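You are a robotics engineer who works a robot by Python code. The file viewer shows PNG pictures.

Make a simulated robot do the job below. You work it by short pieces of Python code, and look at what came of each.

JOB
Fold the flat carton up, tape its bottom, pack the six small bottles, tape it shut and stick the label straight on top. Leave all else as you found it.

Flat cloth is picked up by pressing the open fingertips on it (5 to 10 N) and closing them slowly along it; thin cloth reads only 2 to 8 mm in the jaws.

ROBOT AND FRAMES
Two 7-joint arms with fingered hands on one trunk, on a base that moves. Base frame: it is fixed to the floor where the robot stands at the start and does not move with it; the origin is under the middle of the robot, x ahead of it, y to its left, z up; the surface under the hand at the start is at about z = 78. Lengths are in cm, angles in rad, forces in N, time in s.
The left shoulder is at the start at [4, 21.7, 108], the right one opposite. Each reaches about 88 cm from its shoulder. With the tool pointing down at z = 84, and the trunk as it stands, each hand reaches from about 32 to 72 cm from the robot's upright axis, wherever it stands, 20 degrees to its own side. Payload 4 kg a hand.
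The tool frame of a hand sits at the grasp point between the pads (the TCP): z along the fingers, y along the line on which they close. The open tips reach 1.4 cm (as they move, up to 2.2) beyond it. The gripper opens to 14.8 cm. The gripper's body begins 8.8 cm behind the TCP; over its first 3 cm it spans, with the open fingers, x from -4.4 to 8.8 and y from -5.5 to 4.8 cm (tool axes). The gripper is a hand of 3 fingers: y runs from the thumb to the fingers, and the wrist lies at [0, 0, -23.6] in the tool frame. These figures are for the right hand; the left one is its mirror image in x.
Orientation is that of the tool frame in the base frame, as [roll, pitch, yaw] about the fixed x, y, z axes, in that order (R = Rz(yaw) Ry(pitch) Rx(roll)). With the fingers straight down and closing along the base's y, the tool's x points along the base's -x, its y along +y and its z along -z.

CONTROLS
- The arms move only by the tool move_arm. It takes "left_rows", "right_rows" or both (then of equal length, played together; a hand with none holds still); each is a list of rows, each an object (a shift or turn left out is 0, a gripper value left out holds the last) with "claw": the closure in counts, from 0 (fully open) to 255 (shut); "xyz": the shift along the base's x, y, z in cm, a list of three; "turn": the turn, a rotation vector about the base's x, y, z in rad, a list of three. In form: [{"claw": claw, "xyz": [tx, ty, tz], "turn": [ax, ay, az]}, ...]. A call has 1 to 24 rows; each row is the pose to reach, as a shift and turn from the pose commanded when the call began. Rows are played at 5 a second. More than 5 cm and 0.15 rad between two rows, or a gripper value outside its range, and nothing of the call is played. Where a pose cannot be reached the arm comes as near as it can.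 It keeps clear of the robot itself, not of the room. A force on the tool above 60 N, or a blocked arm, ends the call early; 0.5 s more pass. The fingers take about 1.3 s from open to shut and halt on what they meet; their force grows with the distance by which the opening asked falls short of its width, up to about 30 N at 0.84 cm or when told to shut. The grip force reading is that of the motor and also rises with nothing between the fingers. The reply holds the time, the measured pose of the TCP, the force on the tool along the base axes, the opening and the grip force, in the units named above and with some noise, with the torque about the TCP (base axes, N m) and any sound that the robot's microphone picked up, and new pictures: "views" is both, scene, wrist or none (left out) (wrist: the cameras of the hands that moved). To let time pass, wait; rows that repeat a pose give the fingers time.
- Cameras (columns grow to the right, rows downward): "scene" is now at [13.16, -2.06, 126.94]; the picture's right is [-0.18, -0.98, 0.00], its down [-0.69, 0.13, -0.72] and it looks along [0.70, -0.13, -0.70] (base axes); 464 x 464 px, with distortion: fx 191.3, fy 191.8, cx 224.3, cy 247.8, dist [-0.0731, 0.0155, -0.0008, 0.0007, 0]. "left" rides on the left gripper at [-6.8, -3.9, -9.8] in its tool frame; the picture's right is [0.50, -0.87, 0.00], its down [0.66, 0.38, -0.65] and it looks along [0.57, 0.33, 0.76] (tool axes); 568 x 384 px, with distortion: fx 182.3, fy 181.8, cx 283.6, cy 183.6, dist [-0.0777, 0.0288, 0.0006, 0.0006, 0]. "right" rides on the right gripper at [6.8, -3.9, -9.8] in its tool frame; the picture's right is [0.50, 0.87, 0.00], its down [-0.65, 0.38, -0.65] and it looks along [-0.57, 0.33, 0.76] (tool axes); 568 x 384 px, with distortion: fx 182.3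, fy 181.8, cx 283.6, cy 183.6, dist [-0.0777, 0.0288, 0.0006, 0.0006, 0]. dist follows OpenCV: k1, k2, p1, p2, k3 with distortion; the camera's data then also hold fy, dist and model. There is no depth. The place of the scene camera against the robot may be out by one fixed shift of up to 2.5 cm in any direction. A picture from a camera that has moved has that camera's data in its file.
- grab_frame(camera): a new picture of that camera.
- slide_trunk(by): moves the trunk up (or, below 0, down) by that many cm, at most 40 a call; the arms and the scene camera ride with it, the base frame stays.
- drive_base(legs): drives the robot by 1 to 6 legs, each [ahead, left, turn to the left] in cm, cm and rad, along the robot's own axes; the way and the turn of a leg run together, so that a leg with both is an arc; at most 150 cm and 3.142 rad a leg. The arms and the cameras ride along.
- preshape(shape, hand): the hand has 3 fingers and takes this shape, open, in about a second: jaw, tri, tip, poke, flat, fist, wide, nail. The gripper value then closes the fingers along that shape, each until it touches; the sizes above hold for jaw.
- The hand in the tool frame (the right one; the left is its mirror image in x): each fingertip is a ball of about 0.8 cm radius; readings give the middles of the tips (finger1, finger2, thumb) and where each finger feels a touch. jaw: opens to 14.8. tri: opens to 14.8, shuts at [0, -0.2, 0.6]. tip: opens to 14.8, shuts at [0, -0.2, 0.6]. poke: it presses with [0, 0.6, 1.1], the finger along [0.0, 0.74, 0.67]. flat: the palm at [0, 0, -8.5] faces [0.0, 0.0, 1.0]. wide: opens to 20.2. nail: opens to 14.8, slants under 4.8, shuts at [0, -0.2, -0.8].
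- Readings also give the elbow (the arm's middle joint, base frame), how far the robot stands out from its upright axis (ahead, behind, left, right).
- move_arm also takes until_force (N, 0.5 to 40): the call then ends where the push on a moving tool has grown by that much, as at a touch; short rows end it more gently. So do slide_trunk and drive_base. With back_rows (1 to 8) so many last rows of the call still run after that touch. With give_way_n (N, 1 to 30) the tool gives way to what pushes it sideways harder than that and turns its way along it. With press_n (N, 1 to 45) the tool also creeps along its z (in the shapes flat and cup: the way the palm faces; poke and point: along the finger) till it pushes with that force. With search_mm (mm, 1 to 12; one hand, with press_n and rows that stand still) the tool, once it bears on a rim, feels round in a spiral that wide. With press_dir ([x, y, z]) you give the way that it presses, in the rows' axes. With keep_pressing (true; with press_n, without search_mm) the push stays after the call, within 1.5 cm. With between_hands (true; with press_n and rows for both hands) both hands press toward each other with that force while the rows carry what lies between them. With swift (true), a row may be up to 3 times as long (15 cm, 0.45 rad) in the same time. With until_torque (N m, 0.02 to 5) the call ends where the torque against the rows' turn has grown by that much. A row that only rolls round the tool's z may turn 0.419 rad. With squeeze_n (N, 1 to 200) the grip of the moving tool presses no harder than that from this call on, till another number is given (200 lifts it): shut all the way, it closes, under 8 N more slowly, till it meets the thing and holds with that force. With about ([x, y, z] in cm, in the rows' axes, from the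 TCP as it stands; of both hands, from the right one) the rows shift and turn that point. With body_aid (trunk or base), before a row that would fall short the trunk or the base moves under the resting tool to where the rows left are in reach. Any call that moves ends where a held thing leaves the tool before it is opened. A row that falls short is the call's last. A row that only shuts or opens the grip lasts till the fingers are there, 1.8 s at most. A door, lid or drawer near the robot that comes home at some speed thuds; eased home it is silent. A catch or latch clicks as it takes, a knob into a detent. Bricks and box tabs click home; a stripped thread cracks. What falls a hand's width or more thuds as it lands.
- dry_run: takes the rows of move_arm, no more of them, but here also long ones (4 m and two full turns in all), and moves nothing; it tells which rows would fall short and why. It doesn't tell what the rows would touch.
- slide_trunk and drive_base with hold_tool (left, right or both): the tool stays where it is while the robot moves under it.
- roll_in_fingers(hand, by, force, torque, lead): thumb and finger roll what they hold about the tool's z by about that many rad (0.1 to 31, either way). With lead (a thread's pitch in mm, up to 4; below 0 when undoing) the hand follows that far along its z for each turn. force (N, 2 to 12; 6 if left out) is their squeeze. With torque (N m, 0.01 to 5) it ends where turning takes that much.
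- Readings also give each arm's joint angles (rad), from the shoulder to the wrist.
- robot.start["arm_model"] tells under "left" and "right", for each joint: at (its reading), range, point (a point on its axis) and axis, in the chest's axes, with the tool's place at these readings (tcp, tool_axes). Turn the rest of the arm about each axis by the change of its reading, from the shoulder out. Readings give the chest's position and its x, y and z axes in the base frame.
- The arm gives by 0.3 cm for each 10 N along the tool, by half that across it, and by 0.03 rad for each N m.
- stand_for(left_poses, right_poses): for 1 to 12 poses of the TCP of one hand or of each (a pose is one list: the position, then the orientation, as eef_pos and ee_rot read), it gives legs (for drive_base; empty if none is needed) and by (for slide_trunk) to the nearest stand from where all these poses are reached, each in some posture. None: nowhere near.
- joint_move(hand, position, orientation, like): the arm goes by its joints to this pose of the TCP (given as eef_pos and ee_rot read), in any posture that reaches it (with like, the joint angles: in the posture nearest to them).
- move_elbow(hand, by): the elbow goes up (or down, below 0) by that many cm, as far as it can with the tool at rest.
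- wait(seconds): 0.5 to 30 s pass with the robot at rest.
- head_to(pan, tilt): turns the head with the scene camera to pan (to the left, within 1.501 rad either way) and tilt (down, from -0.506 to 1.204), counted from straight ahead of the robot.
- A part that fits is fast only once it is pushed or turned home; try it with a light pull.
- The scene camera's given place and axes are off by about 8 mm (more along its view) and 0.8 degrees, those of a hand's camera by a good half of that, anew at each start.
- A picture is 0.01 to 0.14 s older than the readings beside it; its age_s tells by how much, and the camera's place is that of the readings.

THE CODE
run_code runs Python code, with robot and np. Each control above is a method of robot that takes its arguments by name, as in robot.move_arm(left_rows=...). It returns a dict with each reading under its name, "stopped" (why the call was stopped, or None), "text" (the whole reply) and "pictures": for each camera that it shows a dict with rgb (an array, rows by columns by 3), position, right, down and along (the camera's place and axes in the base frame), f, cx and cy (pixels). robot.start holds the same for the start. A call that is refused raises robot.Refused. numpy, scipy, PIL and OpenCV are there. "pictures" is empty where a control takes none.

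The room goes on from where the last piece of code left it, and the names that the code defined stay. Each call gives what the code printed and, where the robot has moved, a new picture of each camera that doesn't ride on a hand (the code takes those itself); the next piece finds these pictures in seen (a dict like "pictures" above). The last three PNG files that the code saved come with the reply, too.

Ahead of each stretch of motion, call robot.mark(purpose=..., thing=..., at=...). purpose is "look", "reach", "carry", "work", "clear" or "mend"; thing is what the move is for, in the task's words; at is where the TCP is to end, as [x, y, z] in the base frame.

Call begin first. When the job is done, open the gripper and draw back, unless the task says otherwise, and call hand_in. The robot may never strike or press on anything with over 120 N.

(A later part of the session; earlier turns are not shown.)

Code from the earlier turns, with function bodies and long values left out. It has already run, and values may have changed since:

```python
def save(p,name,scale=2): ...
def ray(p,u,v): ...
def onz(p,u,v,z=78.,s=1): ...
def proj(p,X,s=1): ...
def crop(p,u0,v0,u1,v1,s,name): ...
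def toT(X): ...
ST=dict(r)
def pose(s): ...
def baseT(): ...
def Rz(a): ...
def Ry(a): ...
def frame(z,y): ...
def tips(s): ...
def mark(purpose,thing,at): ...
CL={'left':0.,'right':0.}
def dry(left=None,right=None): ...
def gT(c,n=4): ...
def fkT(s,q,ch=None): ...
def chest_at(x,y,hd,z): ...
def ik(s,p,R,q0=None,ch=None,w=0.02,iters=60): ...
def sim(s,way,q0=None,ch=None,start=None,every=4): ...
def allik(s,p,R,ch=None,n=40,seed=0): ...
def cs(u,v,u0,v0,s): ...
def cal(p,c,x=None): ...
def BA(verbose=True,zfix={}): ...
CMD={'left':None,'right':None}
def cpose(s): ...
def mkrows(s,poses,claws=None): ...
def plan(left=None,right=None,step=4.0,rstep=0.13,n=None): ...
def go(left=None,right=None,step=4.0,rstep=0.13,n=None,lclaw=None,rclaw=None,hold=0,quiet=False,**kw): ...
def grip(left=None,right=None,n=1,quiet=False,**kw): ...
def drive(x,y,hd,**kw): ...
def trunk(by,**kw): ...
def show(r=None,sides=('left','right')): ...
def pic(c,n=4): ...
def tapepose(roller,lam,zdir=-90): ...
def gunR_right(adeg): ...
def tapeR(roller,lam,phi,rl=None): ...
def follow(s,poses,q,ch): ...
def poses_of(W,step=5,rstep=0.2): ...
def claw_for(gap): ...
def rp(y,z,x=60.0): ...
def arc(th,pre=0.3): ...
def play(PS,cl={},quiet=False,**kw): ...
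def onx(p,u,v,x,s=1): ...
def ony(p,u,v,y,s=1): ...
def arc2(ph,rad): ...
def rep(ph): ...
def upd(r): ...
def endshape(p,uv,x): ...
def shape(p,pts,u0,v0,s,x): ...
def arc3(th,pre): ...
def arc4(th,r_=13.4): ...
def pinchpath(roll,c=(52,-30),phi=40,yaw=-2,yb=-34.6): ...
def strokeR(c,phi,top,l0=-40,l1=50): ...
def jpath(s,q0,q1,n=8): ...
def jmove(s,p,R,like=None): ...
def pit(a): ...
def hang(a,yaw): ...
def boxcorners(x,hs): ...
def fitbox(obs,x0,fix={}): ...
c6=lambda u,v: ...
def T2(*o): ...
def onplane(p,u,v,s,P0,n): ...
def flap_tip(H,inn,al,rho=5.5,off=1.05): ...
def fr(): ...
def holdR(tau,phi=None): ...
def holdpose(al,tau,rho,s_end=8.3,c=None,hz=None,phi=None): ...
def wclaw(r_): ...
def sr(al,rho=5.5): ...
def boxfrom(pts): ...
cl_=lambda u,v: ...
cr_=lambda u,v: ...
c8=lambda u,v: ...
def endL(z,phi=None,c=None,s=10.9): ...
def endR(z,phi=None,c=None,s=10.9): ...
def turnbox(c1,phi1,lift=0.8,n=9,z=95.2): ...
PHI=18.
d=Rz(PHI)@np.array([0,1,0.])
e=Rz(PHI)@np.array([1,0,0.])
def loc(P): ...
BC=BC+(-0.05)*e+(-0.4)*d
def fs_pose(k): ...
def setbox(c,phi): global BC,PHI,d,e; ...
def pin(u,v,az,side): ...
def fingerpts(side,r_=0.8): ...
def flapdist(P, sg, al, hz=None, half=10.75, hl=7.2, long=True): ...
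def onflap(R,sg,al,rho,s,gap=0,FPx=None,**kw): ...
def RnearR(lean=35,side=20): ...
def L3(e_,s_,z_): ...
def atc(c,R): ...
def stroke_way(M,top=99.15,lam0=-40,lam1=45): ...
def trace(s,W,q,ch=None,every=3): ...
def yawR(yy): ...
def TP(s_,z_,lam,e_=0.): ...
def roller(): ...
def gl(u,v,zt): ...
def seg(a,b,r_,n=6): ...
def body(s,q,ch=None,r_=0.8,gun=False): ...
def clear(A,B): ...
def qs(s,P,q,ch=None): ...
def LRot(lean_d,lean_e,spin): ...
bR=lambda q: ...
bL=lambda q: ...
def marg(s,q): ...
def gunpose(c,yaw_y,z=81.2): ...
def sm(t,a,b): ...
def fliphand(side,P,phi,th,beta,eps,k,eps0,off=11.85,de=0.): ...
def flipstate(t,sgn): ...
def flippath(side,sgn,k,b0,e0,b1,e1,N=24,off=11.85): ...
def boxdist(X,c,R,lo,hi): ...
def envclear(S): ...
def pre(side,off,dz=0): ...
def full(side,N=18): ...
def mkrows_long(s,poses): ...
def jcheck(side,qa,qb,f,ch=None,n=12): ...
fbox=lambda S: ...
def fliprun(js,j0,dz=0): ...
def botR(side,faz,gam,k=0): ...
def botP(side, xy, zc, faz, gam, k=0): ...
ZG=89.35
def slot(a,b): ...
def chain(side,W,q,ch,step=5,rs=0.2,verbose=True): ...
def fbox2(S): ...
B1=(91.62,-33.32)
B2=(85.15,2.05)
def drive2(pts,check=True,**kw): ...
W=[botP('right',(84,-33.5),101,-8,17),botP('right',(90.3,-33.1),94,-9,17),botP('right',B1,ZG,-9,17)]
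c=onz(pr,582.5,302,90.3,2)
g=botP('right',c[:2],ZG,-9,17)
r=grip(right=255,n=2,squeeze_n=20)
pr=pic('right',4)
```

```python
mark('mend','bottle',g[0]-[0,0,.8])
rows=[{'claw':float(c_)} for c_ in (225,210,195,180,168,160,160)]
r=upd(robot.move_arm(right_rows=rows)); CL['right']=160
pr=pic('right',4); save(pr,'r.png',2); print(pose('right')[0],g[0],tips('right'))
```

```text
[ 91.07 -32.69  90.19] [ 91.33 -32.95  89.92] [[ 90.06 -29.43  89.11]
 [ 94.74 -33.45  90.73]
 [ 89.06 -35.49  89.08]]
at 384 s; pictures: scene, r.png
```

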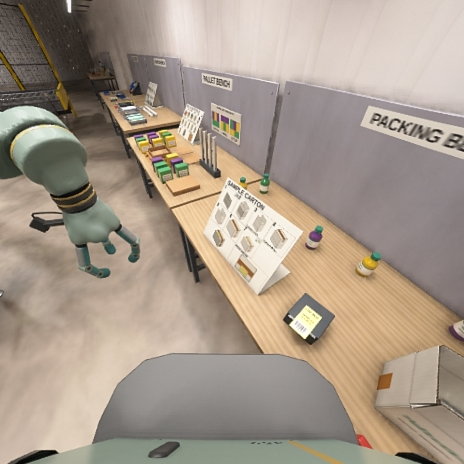

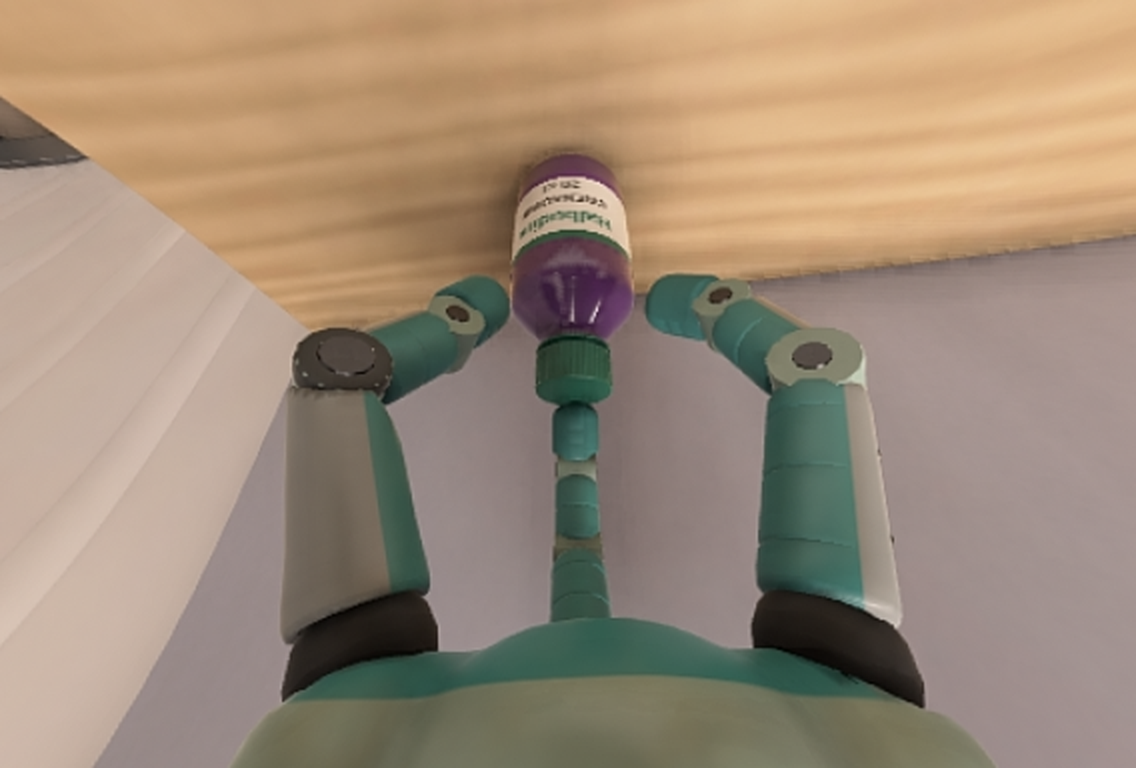

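```python
crop(pr,240,65,335,215,6,'c.png')
print('cap top',onz(pr,574,386,90.2,2),'L',onz(pr,536,386,90.2,2),'R',onz(pr,612,385,90.2,2),'far',onz(pr,574,404,90.2,2))
print('foot front',onz(pr,573,154,78.3,2))
a=ray(pr,(536+.5)/2-.5,(380+.5)/2-.5); b=ray(pr,(612+.5)/2-.5,(380+.5)/2-.5); ang=np.arccos(a[1]@b[1]/np.linalg.norm(a[1])/np.linalg.norm(b[1])); m=a[1]/np.linalg.norm(a[1])+b[1]/np.linalg.norm(b[1]); m/=np.linalg.norm(m)
print('by size',a[0]+m*1.525/np.sin(ang/2))
```

```text
cap top [ 92.62 -32.82  90.2 ] L [ 92.37 -34.26  90.2 ] R [ 92.8  -31.36  90.2 ] far [ 94.17 -33.05  90.2 ]
foot front [ 89.86 -32.26  78.3 ]
by size [ 93.02 -32.87  89.7 ]
at 384 s; pictures: c.png
```

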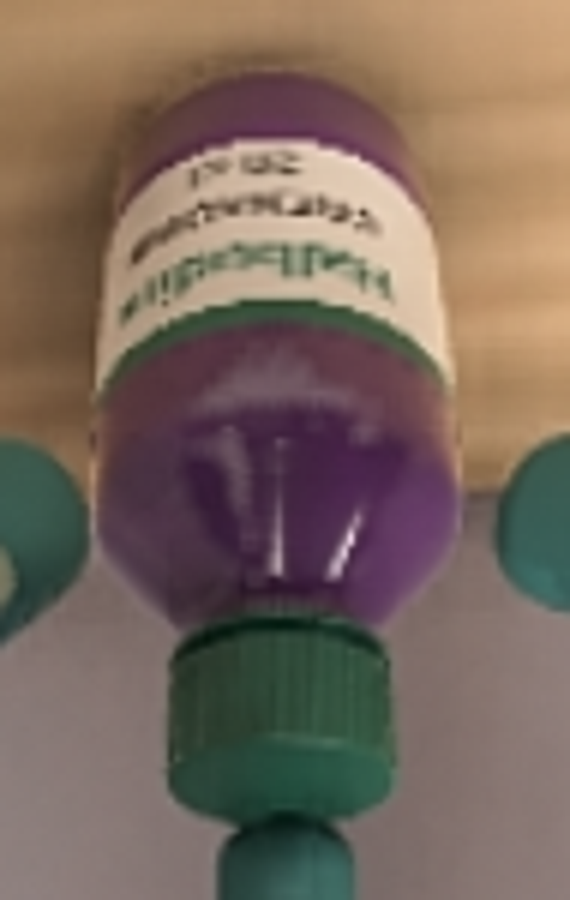

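```python
CMD['right']=None; ZG=88.65
g=botP('right',(92.7,-32.85),ZG,-9,16)
r=go(right=[g],step=1.2,quiet=True); print(pose('right')[0],g[0])
r=grip(right=255,n=2,squeeze_n=20); print(ST['right_fingertips'],tips('right'))
pr=pic('right',4); save(pr,'r.png',2)
```

```text
[ 92.69 -32.97  89.69] [ 92.54 -32.82  89.23]
  > left_mean force: [-0.04, -0.07, 0.11]
  > right_mean force: [1.1, 0.22, 5.88]
  > right_touch: [-, [-4.06, 2.38, 0.95], -]
  > stops so far: 1
right p [ 92.59 -32.83  89.36] z [ 0.28 -0.04 -0.96] y [0.61 0.78 0.15] F [ 1.02 -0.02  6.4 ] M [-0.05 -0.28 -0.01] gap 2.02 grip 5.6
    q [ 1.23  1.21 -2.24  0.35  2.71 -1.02 -0.56] elbow [ 59.2  -31.21 120.92]
[[0.43, 0.55, 0.65], [-4.4, 2.59, 0.48], [-0.01, -0.73, 0.52]] [[ 92.79 -32.16  88.71]
 [ 97.57 -33.57  90.36]
 [ 92.3  -33.43  88.76]]
at 390 s; pictures: scene, r.png
```

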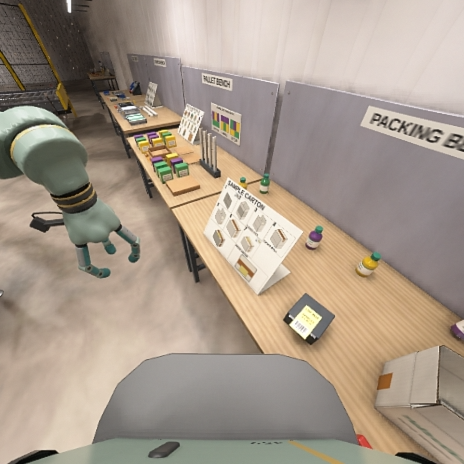

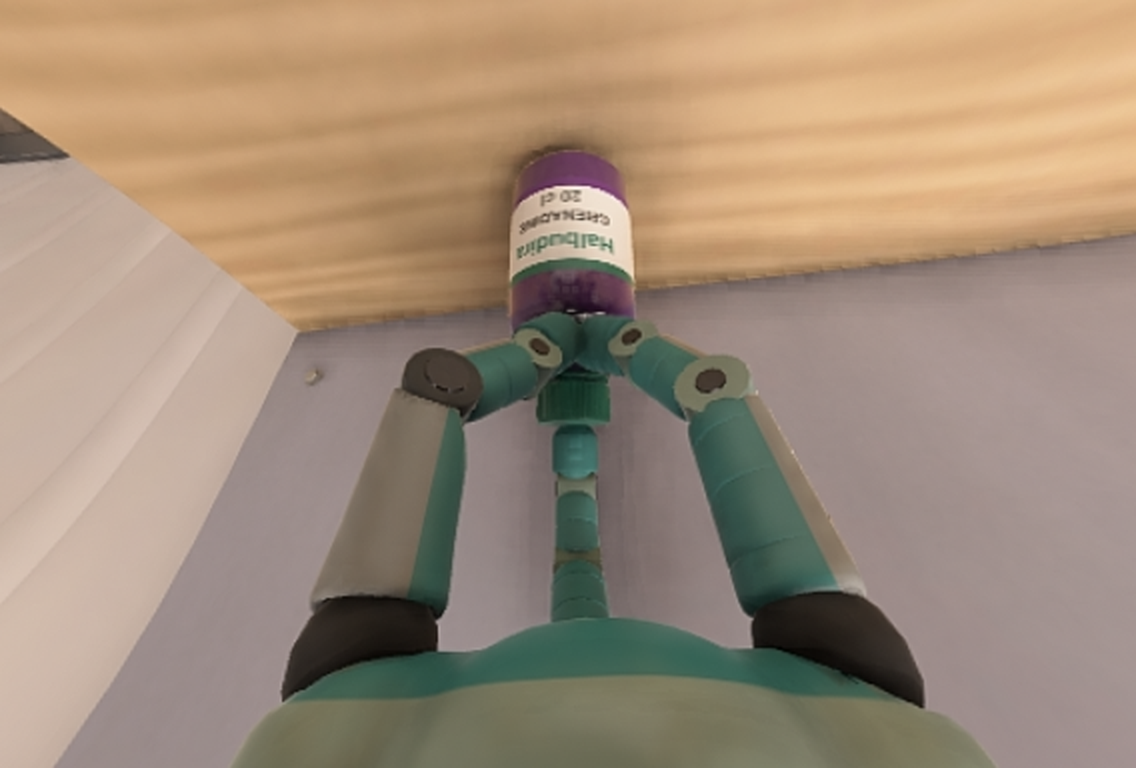

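```python
def bysize(p,uL,uR,v,rad,s=2):
    a=ray(p,(uL+.5)/s-.5,(v+.5)/s-.5); b=ray(p,(uR+.5)/s-.5,(v+.5)/s-.5); a1=a[1]/np.linalg.norm(a[1]); b1=b[1]/np.linalg.norm(b[1]); ang=np.arccos(a1@b1); m=(a1+b1)/np.linalg.norm(a1+b1); return a[0]+m*rad/np.sin(ang/2)
print(pr['position'])
print('cap',bysize(pr,537,610,405,1.525),'shoulder',bysize(pr,510,635,300,2.72),'foot',bysize(pr,516,624,185,2.72))
print('panel',onz(pr,640,289,78.05,2),onz(pr,298,332,78.05,2),onz(pr,900,264,78.05,2))
p0,R0=pose('right'); print('touch',p0+R0@np.array([-4.06,2.38,0.95]))
crop(pr,240,65,335,235,6,'c.png')
ps=pic('scene',4); crop(ps,414,290,464,360,10,'s.png')
```

```text
[ 81.83 -31.55  96.34]
cap [ 95.41 -33.48  89.41] shoulder [ 93.58 -33.2   85.17] foot [ 91.97 -33.01  78.7 ]
panel [100.74 -29.42  78.05] [100.83 -57.18  78.05] [100.94 -12.09  78.05]
touch [ 97.32 -33.54  89.8 ]
at 393 s; pictures: c.png, s.png
```

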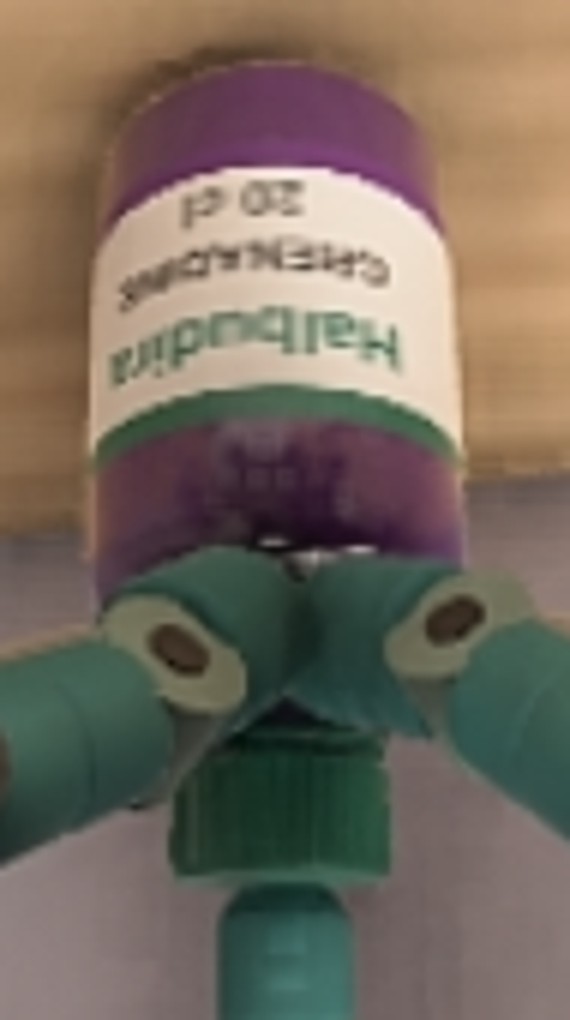

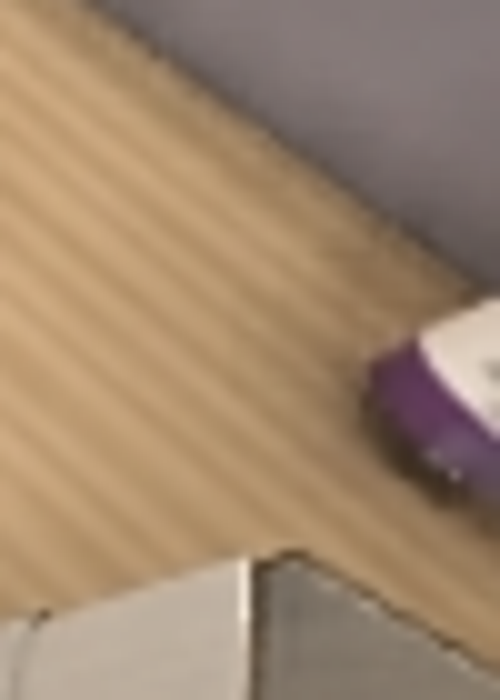

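```python
p0,R0=cpose('right'); u=np.array([np.cos(np.radians(-9)),np.sin(np.radians(-9)),0])
rows=[(p0-u*a+[0,0,b],R0) for a,b in ((0.4,0.15),(0.8,0.3),(1.3,0.4),(1.8,0.5),(2.3,0.55),(2.7,0.6),(2.7,0.6))]
mark('mend','bottle',rows[-1][0])
r=play({'right':rows},squeeze_n=5); print(ST['right_fingertips'],tips('right'))
pr=pic('right',3); save(pr,'r.png',2)
```

```text
> right_touch: [-, [-3.5, 2.07, 1.12], -]
  > stops so far: 1
right p [ 89.49 -32.69  89.82] z [ 0.28 -0.05 -0.96] y [0.61 0.78 0.14] F [ 0.01 -0.41  4.8 ] M [-0.04 -0.21 -0.03] gap 1.28 grip 4.8
    q [ 1.46  1.41 -2.19  0.82  2.17 -0.93 -0.22] elbow [ 58.2  -36.83 125.22]
[[0.3, 0.58, 0.55], [-3.69, 2.08, 0.52], [0.0, -0.51, 0.61]] [[ 89.77 -32.08  89.3 ]
 [ 93.64 -33.39  90.53]
 [ 89.35 -33.12  89.16]]
at 395 s; pictures: scene, r.png
```

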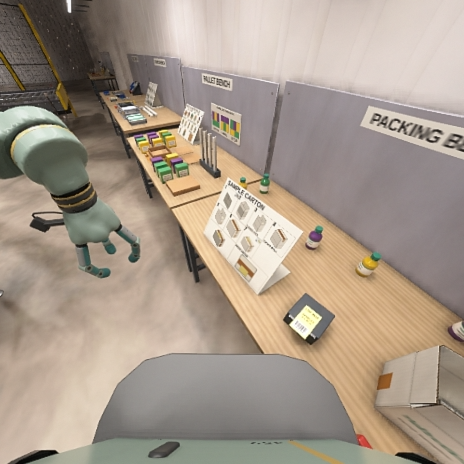

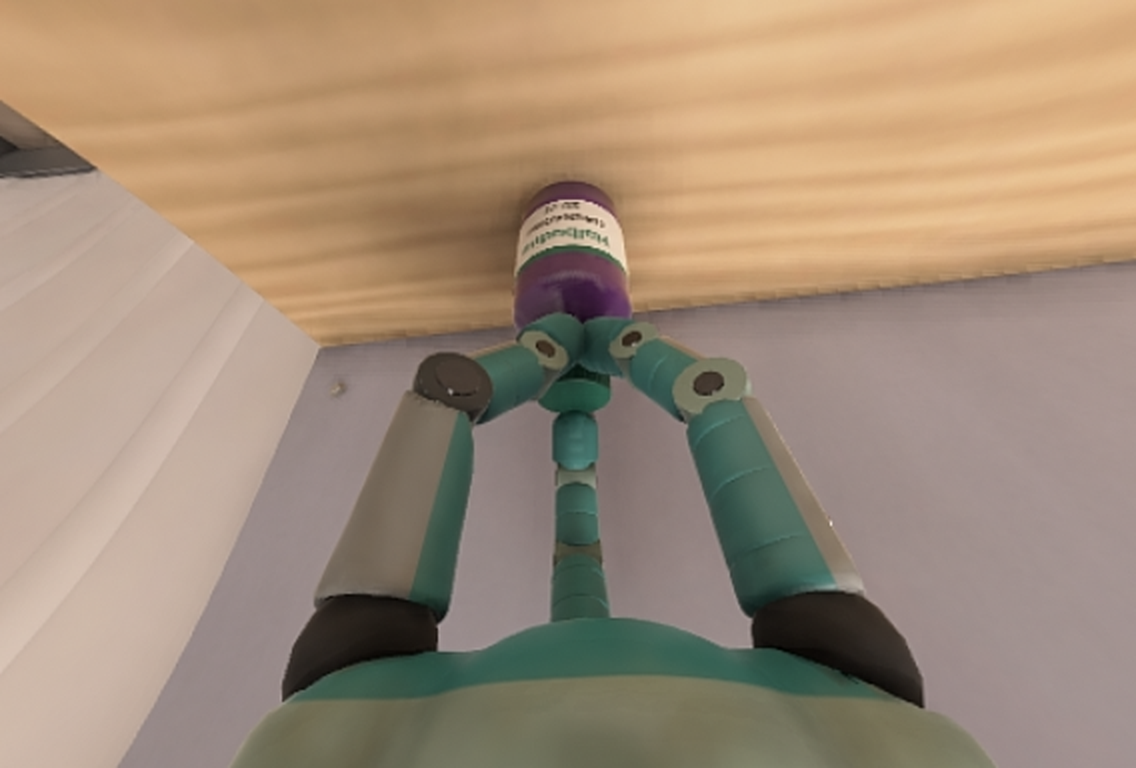

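```python
p0,R0=cpose('right')
rows=[(p0+u*a+[0,0,b],R0) for a,b in ((0,0.4),(0,0.9),(0.1,1.2),(0.4,1.3),(1.0,1.3),(1.6,1.3),(1.6,1.3),(1.6,1.3))]
r=play({'right':rows},{'right':[255,230,200,175,155,150,150,150]}); CL['right']=150
pr=pic('right',3); save(pr,'r.png',2); print(tips('right'))
```

```text
> left_mean force: [-0.19, 0.03, -0.29]
  > right_mean force: [0.11, -0.09, 0.41]
  > stops so far: 1
right p [ 91.29 -32.69  91.09] z [ 0.27 -0.04 -0.96] y [0.61 0.78 0.14] F [0.29 0.86 0.4 ] M [ 0.02 -0.    0.02] gap 6.11 grip 0.0
    q [ 1.41  1.35 -2.14  0.65  2.31 -1.01 -0.33] elbow [ 58.95 -35.27 124.2 ]
[[ 90.17 -29.12  89.97]
 [ 95.08 -33.29  91.56]
 [ 89.1  -35.73  89.96]]
at 398 s; pictures: scene, r.png
```

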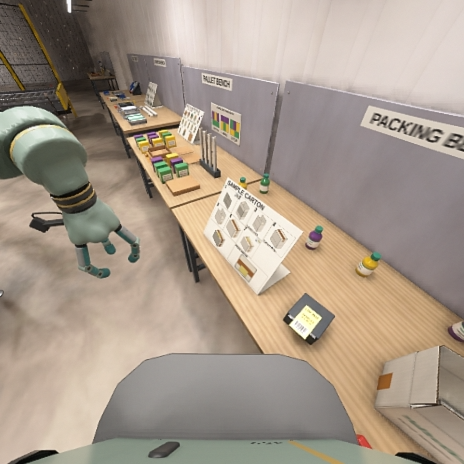

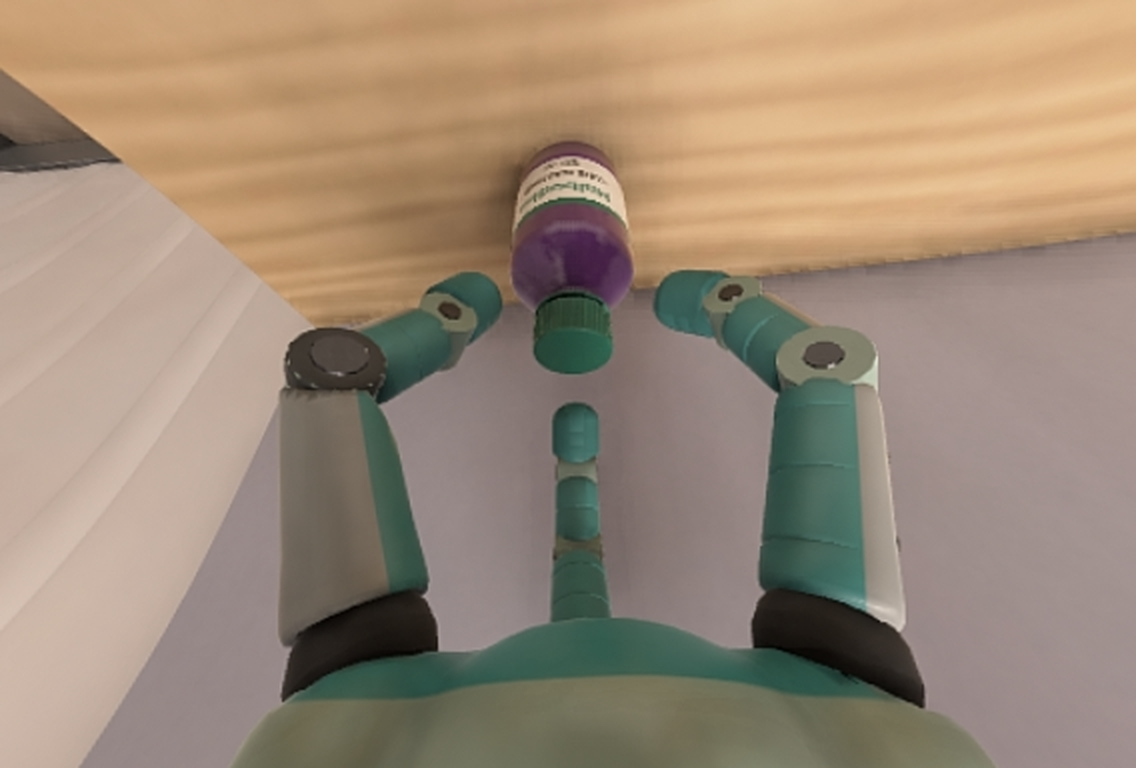

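```python
c=onz(pr,573,350,89.95,2); print(c,bysize(pr,533,613,347,1.525),onz(pr,572,142,78.3,2))
CMD['right']=None; ZG=88.5
g=botP('right',c[:2],ZG,-9,14)
r=go(right=[g],step=0.8,hold=1,quiet=True); print(pose('right')[0],g[0],tips('right'),ST['right_ft_force'],ST['right_joint angles'])
```

```text
[ 91.83 -32.84  89.95] [ 91.66 -32.82  89.94] [ 89.37 -32.38  78.3 ]
[ 91.62 -32.8   88.92] [ 91.69 -32.82  89.08] [[ 90.47 -29.22  87.85]
 [ 95.41 -33.42  89.28]
 [ 89.38 -35.83  87.84]] [1.0, 0.5, 0.4] [1.161, 1.211, -2.025, 0.33, 2.595, -1.108, -0.524]
at 400 s; pictures: scene
```

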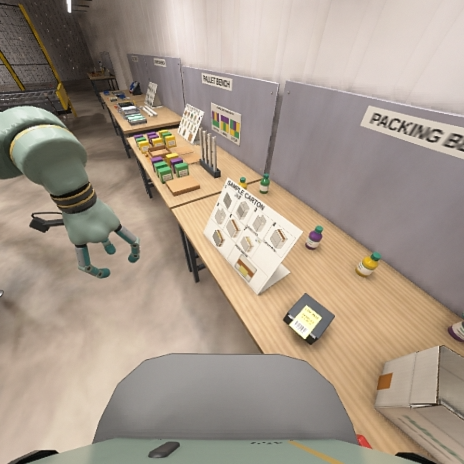

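```python
p0,R0=cpose('right')
mark('carry','bottle',p0+[0,0,5])
r=play({'right':[(p0+[0,0,0.2],R0)]*3},{'right':[175,195,215]},squeeze_n=20,quiet=True)
r=grip(right=255,n=2); print(ST['right_fingertips'],tips('right'))
pr=pic('right',3); save(pr,'r.png',2)
```

```text
> left_mean force: [-0.01, 0.04, -0.02]
  > right_mean force: [0.09, -0.22, 0.06]
  > right_touch: [[1.22, 0.69, 0.39], [-1.45, 0.75, 0.31], [-0.01, -1.62, 0.43]]
  > stops so far: 1
right p [ 91.57 -32.85  89.12] z [ 0.24 -0.04 -0.97] y [0.61 0.78 0.12] F [ 0.23 -0.36 -0.5 ] M [-0.02  0.05  0.02] gap 3.68 grip 20.0
    q [ 1.18  1.22 -2.03  0.34  2.58 -1.11 -0.52] elbow [ 58.77 -31.47 120.6 ]
[[1.65, 0.97, 0.25], [-1.88, 1.12, 0.42], [0.07, -2.1, 0.42]] [[ 90.98 -31.08  88.65]
 [ 93.78 -33.16  89.24]
 [ 90.34 -34.47  88.44]]
at 402 s; pictures: scene, r.png
```

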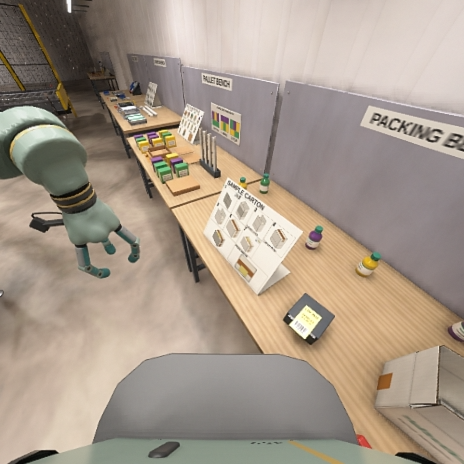

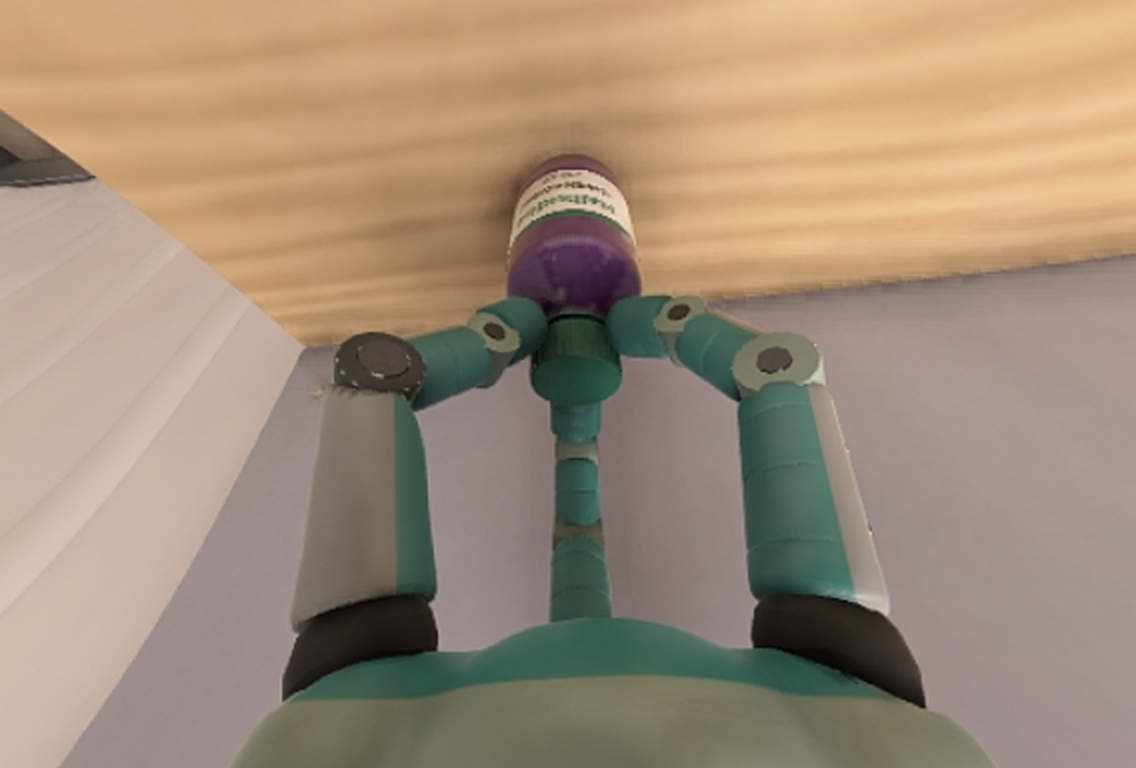

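```python
p0,R0=pose('right'); GAM=14
FZ={(1,-1):PHI-45,(1,1):PHI+45,(-1,-1):PHI-135,(-1,1):PHI+135}
W=[botP('right',(90.5,-33),93,-9,GAM),botP('right',(84,-34),105,-14,GAM),botP('right',(73,-38),112,-22,GAM),botP('right',slot(1,-1),112,FZ[(1,-1)],GAM)]
r=dry(right=W+[botP('right',slot(1,-1),89,FZ[(1,-1)],GAM)])
mark('carry','bottle',botP('right',slot(1,-1),89.2,FZ[(1,-1)],GAM)[0])
r=go(right=W,step=4,hold=2); print(fr()[1])
pr=pic('right',4); save(pr,'r.png',2); ps=pic('scene',4); save(ps,'s.png',2)
```

```text
every row is in reach
right fingertips at the last pose, as now bent (base frame): [[68.7, -26.1, 88.9], [71.2, -28.6, 89.6], [67.7, -29.5, 88.8]]
  > left_mean force: [-0.3, 0.02, -0.35]
  > right_mean force: [-0.49, 0.05, -2.72]
  > right_touch: [[1.3, 0.69, 0.41], [-1.49, 0.75, 0.33], [0.05, -1.61, 0.4]]
  > stops so far: 1
right p [ 61.72 -42.13 112.61] z [ 0.22 -0.12 -0.97] y [0.83 0.54 0.12] F [ 0.08 -0.12 -3.2 ] M [ 0.02 -0.05  0.  ] gap 3.59 grip 19.3
    q [ 1.58  2.28 -1.29  2.17  2.27 -2.21  1.12] elbow [ 38.39 -59.89 128.41]
[-0.47  0.15 -2.72]
at 406 s; pictures: scene, r.png, s.png
```

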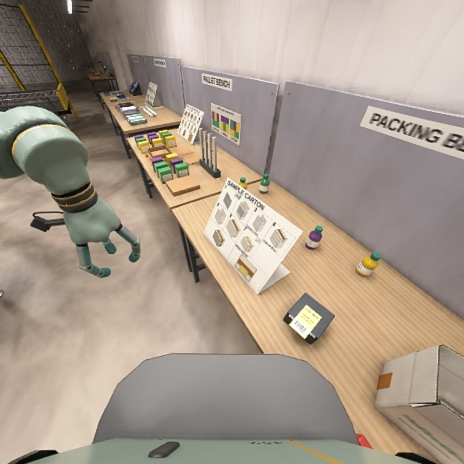

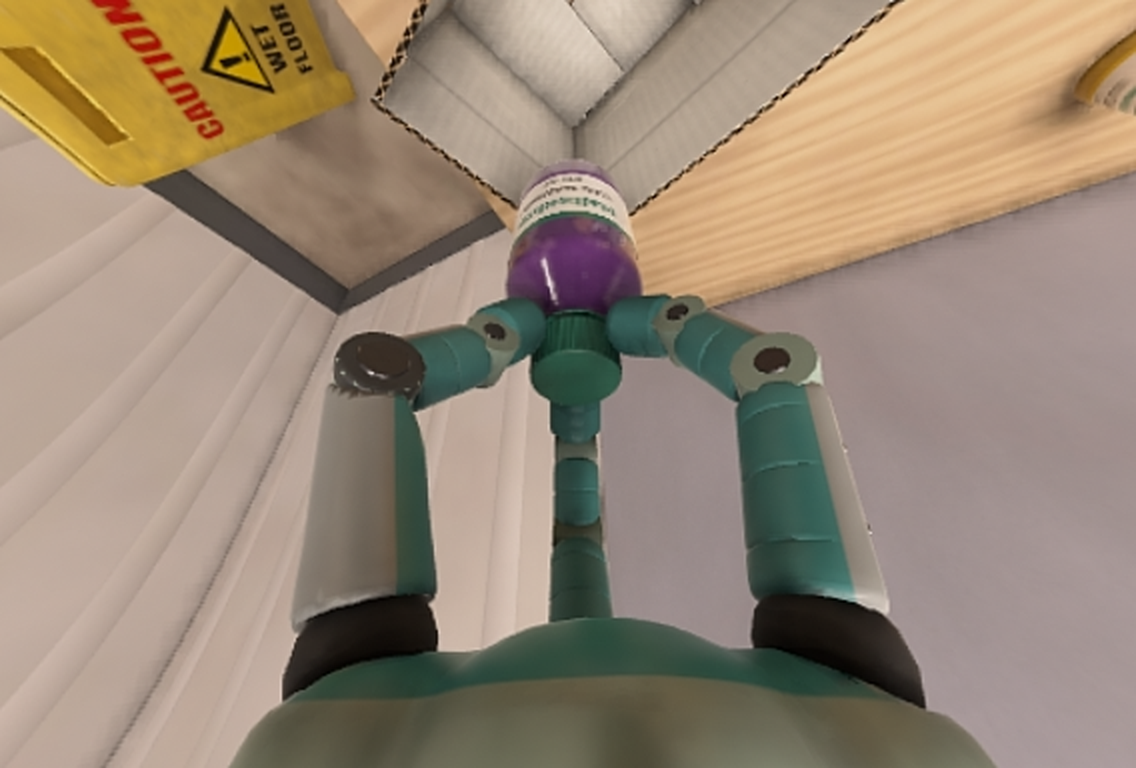

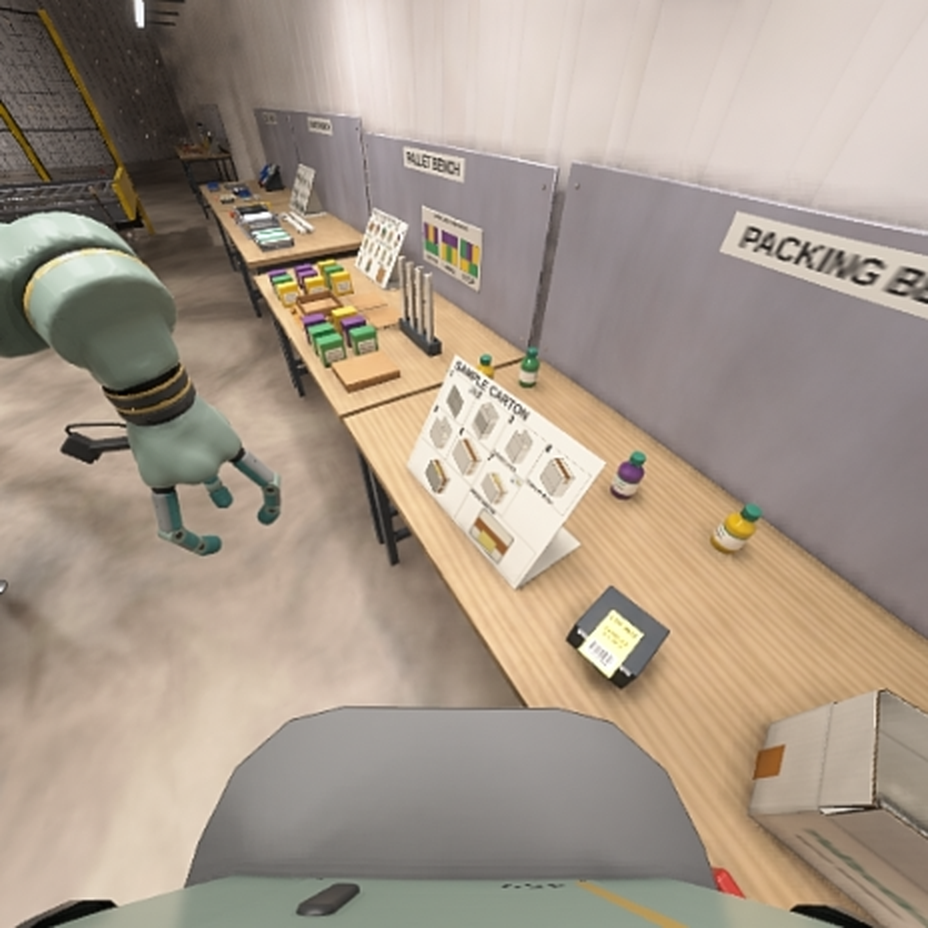

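```python
for nm,uv,z in (('corner',(574,127),78.7),('floor far',(700,3),78.7),('floor right',(450,10),78.7),('far flap',(640,208),99.2),('far flap',(895,3),99.2),('right flap',(378,103),99.2),('right flap',(515,207),99.2),('near flap',(427,3),99.2),('hinge far',(612,170),91.9),('hinge far',(800,8),91.9),('hinge right',(410,62),91.9),('hinge right',(535,160),91.9)): print(nm,loc(onz(pr,*uv,z,2)))
p,R=pose('right'); print(loc(p+R@np.array([0,0,.6])))
```

```text
corner [ 6.92 -9.38 78.7 ]
floor far [ 7.6   4.64 78.7 ]
floor right [ -6.99 -10.28  78.7 ]
far flap [ 7.43 -4.58 99.2 ]
far flap [ 7.44  8.47 99.2 ]
right flap [ -6.62 -10.17  99.2 ]
right flap [ 1.88 -9.94 99.2 ]
near flap [-6.57 -5.14 99.2 ]
hinge far [ 7.51 -6.15 91.9 ]
hinge far [ 7.98  7.39 91.9 ]
hinge right [ -6.79 -10.51  91.9 ]
hinge right [ 2.8  -9.71 91.9 ]
[  3.37  -6.52 112.03]
at 406 s; pictures: none, as the robot has not moved
```

```python
setbox(BC+0.3*e+0.5*d,PHI)
def slot(a,b): return (BC+a*3.25*e+(b*6.5+0.045*a*3.25)*d)[:2]
def place(side,xy,fz,gam,zend=89.3,k=0):
    r=go(**{side:[botP(side,xy,106,fz,gam,k),botP(side,xy,91.2,fz,gam,k)]},step=3.2,quiet=True)
    if r['stopped']: return r
    print('before',toT(np.array(ST[side+'_ft_force'])).round(1))
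    r=go(**{side:[botP(side,xy,zend-0.5,fz,gam,k)]},step=0.4,until_force=4.5)
    p,R=pose(side); print('tips at',loc(p+R@np.array([0,0,.6]))); return r
CMD['right']=None
r=place('right',slot(1,-1),FZ[(1,-1)],GAM)
pr=pic('right',3); save(pr,'r.png',2)
```

```text
before [-0.2  0.4 -2.9]
STOPPED: stopped in row 6 (right hand): the force on the tool changed by as much as was asked; the commanded pose now lies on the row's line, as far along as the tool got
  > right_touch: [[1.26, 0.76, 0.34], [-1.49, 0.8, 0.27], [-0.02, -1.6, 0.39]]
  > stops so far: 1
  > stopped in row 6 (right hand): the force on the tool changed by as much as was asked; the commanded pose now lies on the row's line, as far along as the tool got
right p [ 61.45 -41.41  90.03] z [ 0.22 -0.12 -0.97] y [0.83 0.54 0.12] F [ 0.69  0.36 -2.4 ] M [0.02 0.06 0.  ] gap 3.65 grip 20.2
    q [ 2.02  2.37 -2.15  2.1   1.47 -1.77  0.88] elbow [ 36.49 -58.62 116.16]
tips at [ 3.03 -6.25 89.45]
at 410 s; pictures: scene, r.png
```

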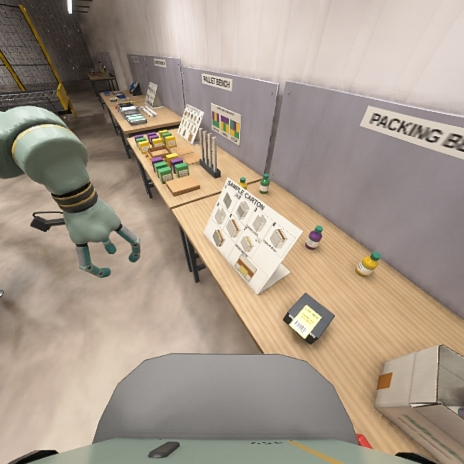

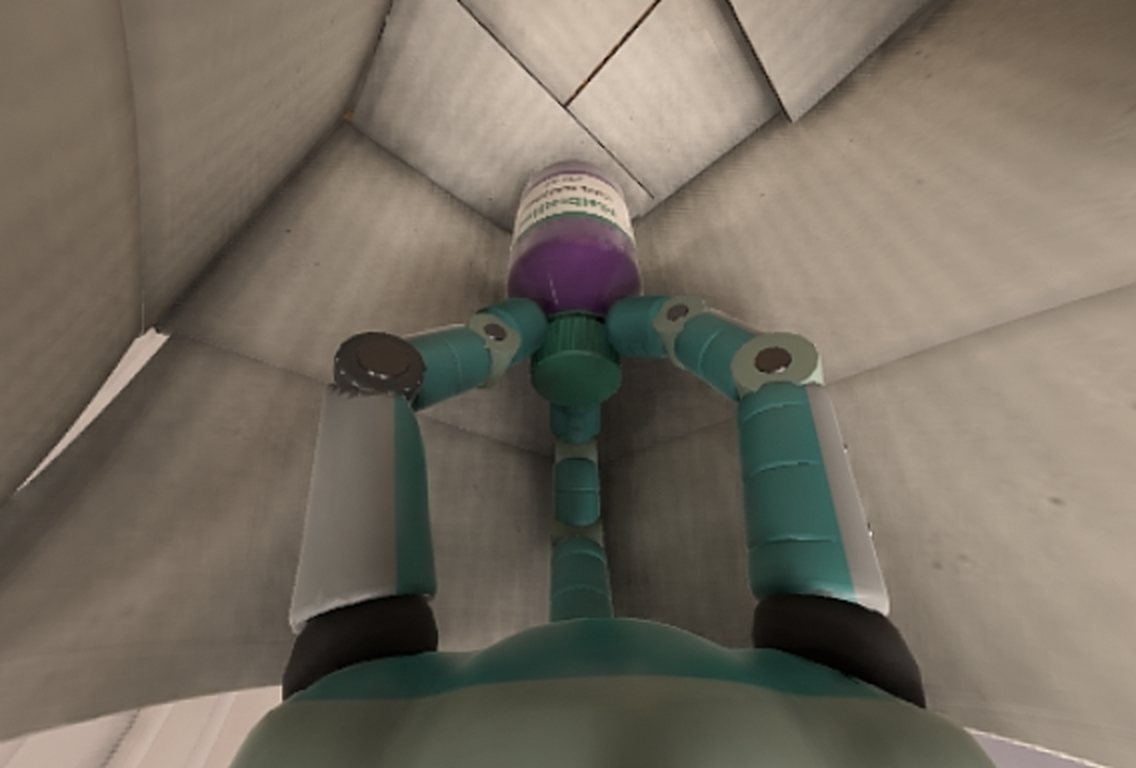

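```python
def release(side,xy,fz,gam,ztop=103,k=0):
    cw=(lambda r_: claw_for(2*r_-1.6)) if side=='right' else wclaw
    p,R=cpose(side)
    r=play({side:[(p+[0,0,-0.15],R)]*3},{side:[cw(2.5),cw(2.85),cw(2.85)]},quiet=True); CL[side]=cw(2.85)
    return [(p+[0,0,3],R),(np.array([p[0],p[1],ztop]),R)]
mark('clear','bottle',pose('right')[0]+[0,0,13])
Wup=release('right',slot(1,-1),FZ[(1,-1)],GAM); print(ST['right_finger_gap'],ST['right_fingertips'])
r=go(right=Wup,step=2.6,quiet=True)
pr=pic('right',3); save(pr,'c.png',2)
W=[botP('right',(70,-22),104,0,GAM),botP('right',(82,-2),99,22,GAM),botP('right',(B2[0]-0.5,B2[1]-0.2),93.5,25,GAM)]
r=dry(right=W+[botP('right',B2,ZG,25,GAM)])
mark('reach','bottle',botP('right',B2,ZG,25,GAM)[0])
r=go(right=W,step=4.5,rclaw=150)
pr=pic('right',4); save(pr,'r.png',2); print(proj(pr,np.array([[B2[0],B2[1],89.95]]),2))
```

```text
3.94 [[1.89, 1.14, 0.44], [-2.07, 1.21, 0.38], [0.04, -2.3, 0.41]]
every row is in reach
right fingertips at the last pose, as now bent (base frame): [[80.2, 21.2, 88.3], [85.0, 21.8, 89.2], [83.1, 17.4, 88.2]]
  > stops so far: 1
right p [84.5   1.86 94.21] z [ 0.21  0.1  -0.97] y [0.07 0.99 0.12] F [-0.31 -0.03 -0.8 ] M [ 0.01 -0.02 -0.02] gap 5.94 grip 0.1
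    q [ 1.42  0.93 -1.73  0.74  1.98 -1.3  -0.24] elbow [ 58.9  -19.26 123.94]
[[575.4  293.32]]
at 416 s; pictures: scene, c.png, r.png
```

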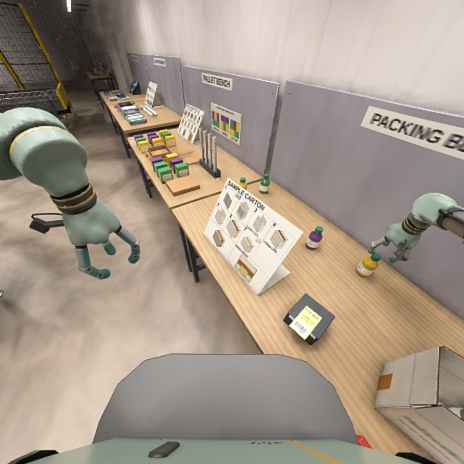

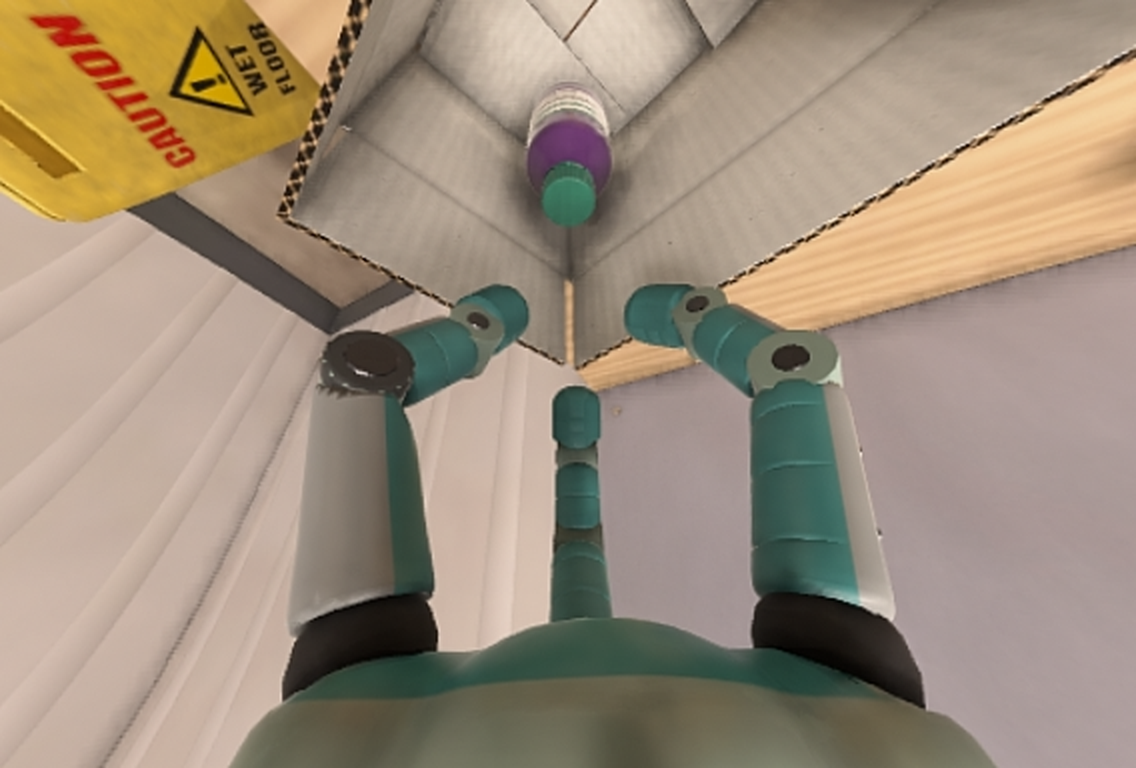

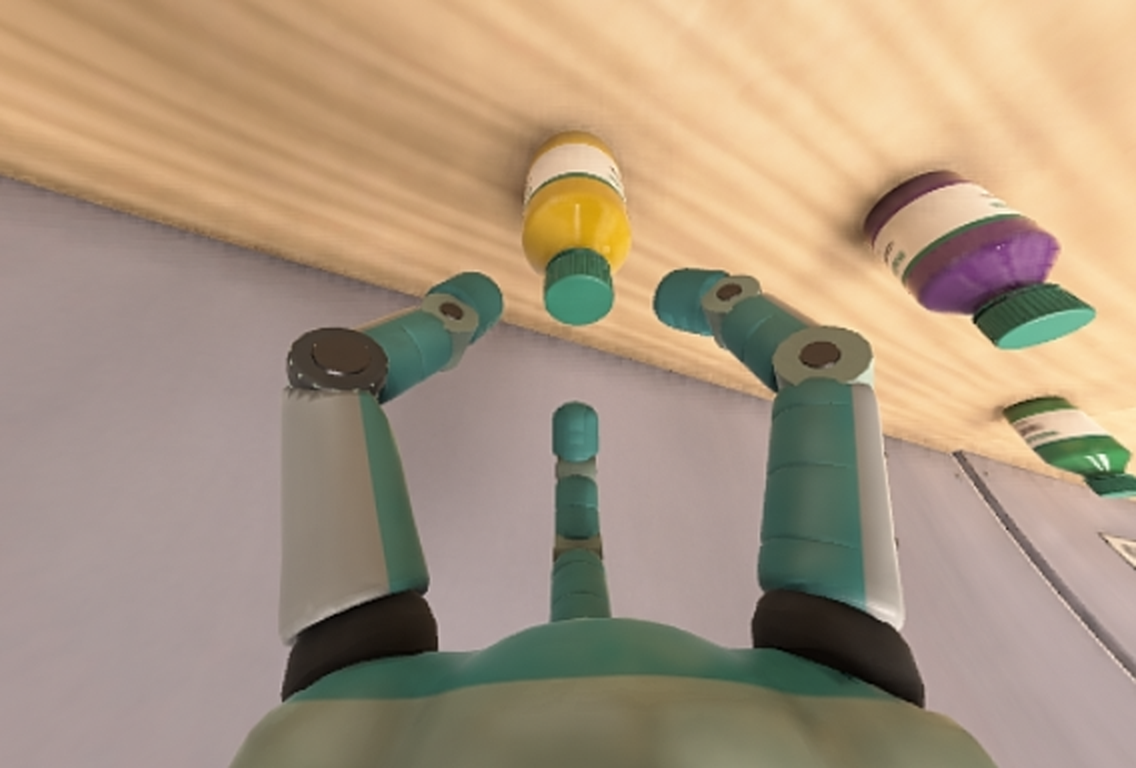

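```python
ZG=88.6
def pick(side,xy,fz,gam,k=0):
    CMD[side]=None; g=botP(side,xy,ZG+(0.35 if gam<5 else 0),fz,gam,k)
    r=go(**{side:[g]},step=2.0,hold=1,quiet=True); err=pose(side)[0]-g[0]; print('err',err.round(2))
    p0,R0=cpose(side); cw=(lambda r_: claw_for(2*r_-1.6)) if side=='right' else wclaw
    r=play({side:[(p0-err,R0)]*3},{side:[cw(3.1),cw(2.5),cw(1.9)]},squeeze_n=20,quiet=True)
    r=grip(**{side:255},n=2); print(ST[side+'_fingertips'],tips(side)[:,2]); return r
c=onz(pr,579,298,89.95,2); print(c,bysize(pr,544,614,295,1.525)); B3r=onz(pr,1047,330,89.95,2); print('B3',B3r)
r=pick('right',c[:2],25,GAM)
```

```text
[85.33  2.31 89.95] [85.17  2.23 89.95]
B3 [77.15 25.11 89.95]
err [ 0.05 -0.14 -0.04]
  > left_mean force: [-0.1, 0.2, -0.28]
  > right_mean force: [-0.12, -0.05, 0.11]
  > right_touch: [[1.33, 0.71, 0.44], [-1.56, 0.8, 0.3], [0.05, -1.62, 0.41]]
  > stops so far: 1
right p [85.11  2.22 89.05] z [ 0.22  0.1  -0.97] y [0.07 0.99 0.12] F [ 0.05 -0.22  0.6 ] M [ 0.03  0.04 -0.01] gap 3.54 grip 20.2
    q [ 1.3   0.82 -1.67  0.52  1.99 -1.2  -0.39] elbow [ 57.77 -15.91 120.38]
[[1.68, 0.89, 0.35], [-1.88, 1.06, 0.42], [-0.09, -2.1, 0.38]] [88.46 89.17 88.45]
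at 421 s; pictures: scene
```

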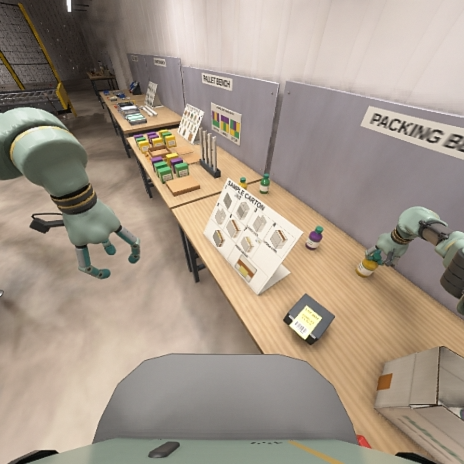

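```python
W=[botP('right',(84.3,1.7),93,25,GAM),botP('right',(77,-6),105,35,GAM),botP('right',(66,-19),112,52,GAM),botP('right',slot(1,1),112,FZ[(1,1)],GAM)]
r=dry(right=W+[botP('right',slot(1,1),89,FZ[(1,1)],GAM)])
if 'fall short' not in r['text']:
    mark('carry','bottle',botP('right',slot(1,1),89.2,FZ[(1,1)],GAM)[0])
    r=go(right=W,step=4)
    pr=pic('right',4); save(pr,'r.png',2)
```

```text
every row is in reach
right fingertips at the last pose, as now bent (base frame): [[61.0, -16.7, 88.9], [63.4, -14.2, 89.7], [64.3, -17.7, 88.9]]
  > right_touch: [[1.31, 0.74, 0.42], [-1.52, 0.77, 0.27], [-0.13, -1.55, 0.43]]
  > stops so far: 1
right p [ 57.68 -29.58 112.59] z [ 0.11  0.22 -0.97] y [-0.54  0.83  0.12] F [ 0.16 -0.65 -3.  ] M [-0.03 -0.    0.  ] gap 3.5 grip 20.4
    q [ 1.9   2.14 -1.39  2.27  2.52 -2.24 -0.14] elbow [ 42.96 -56.54 122.7 ]
at 424 s; pictures: scene, r.png
```

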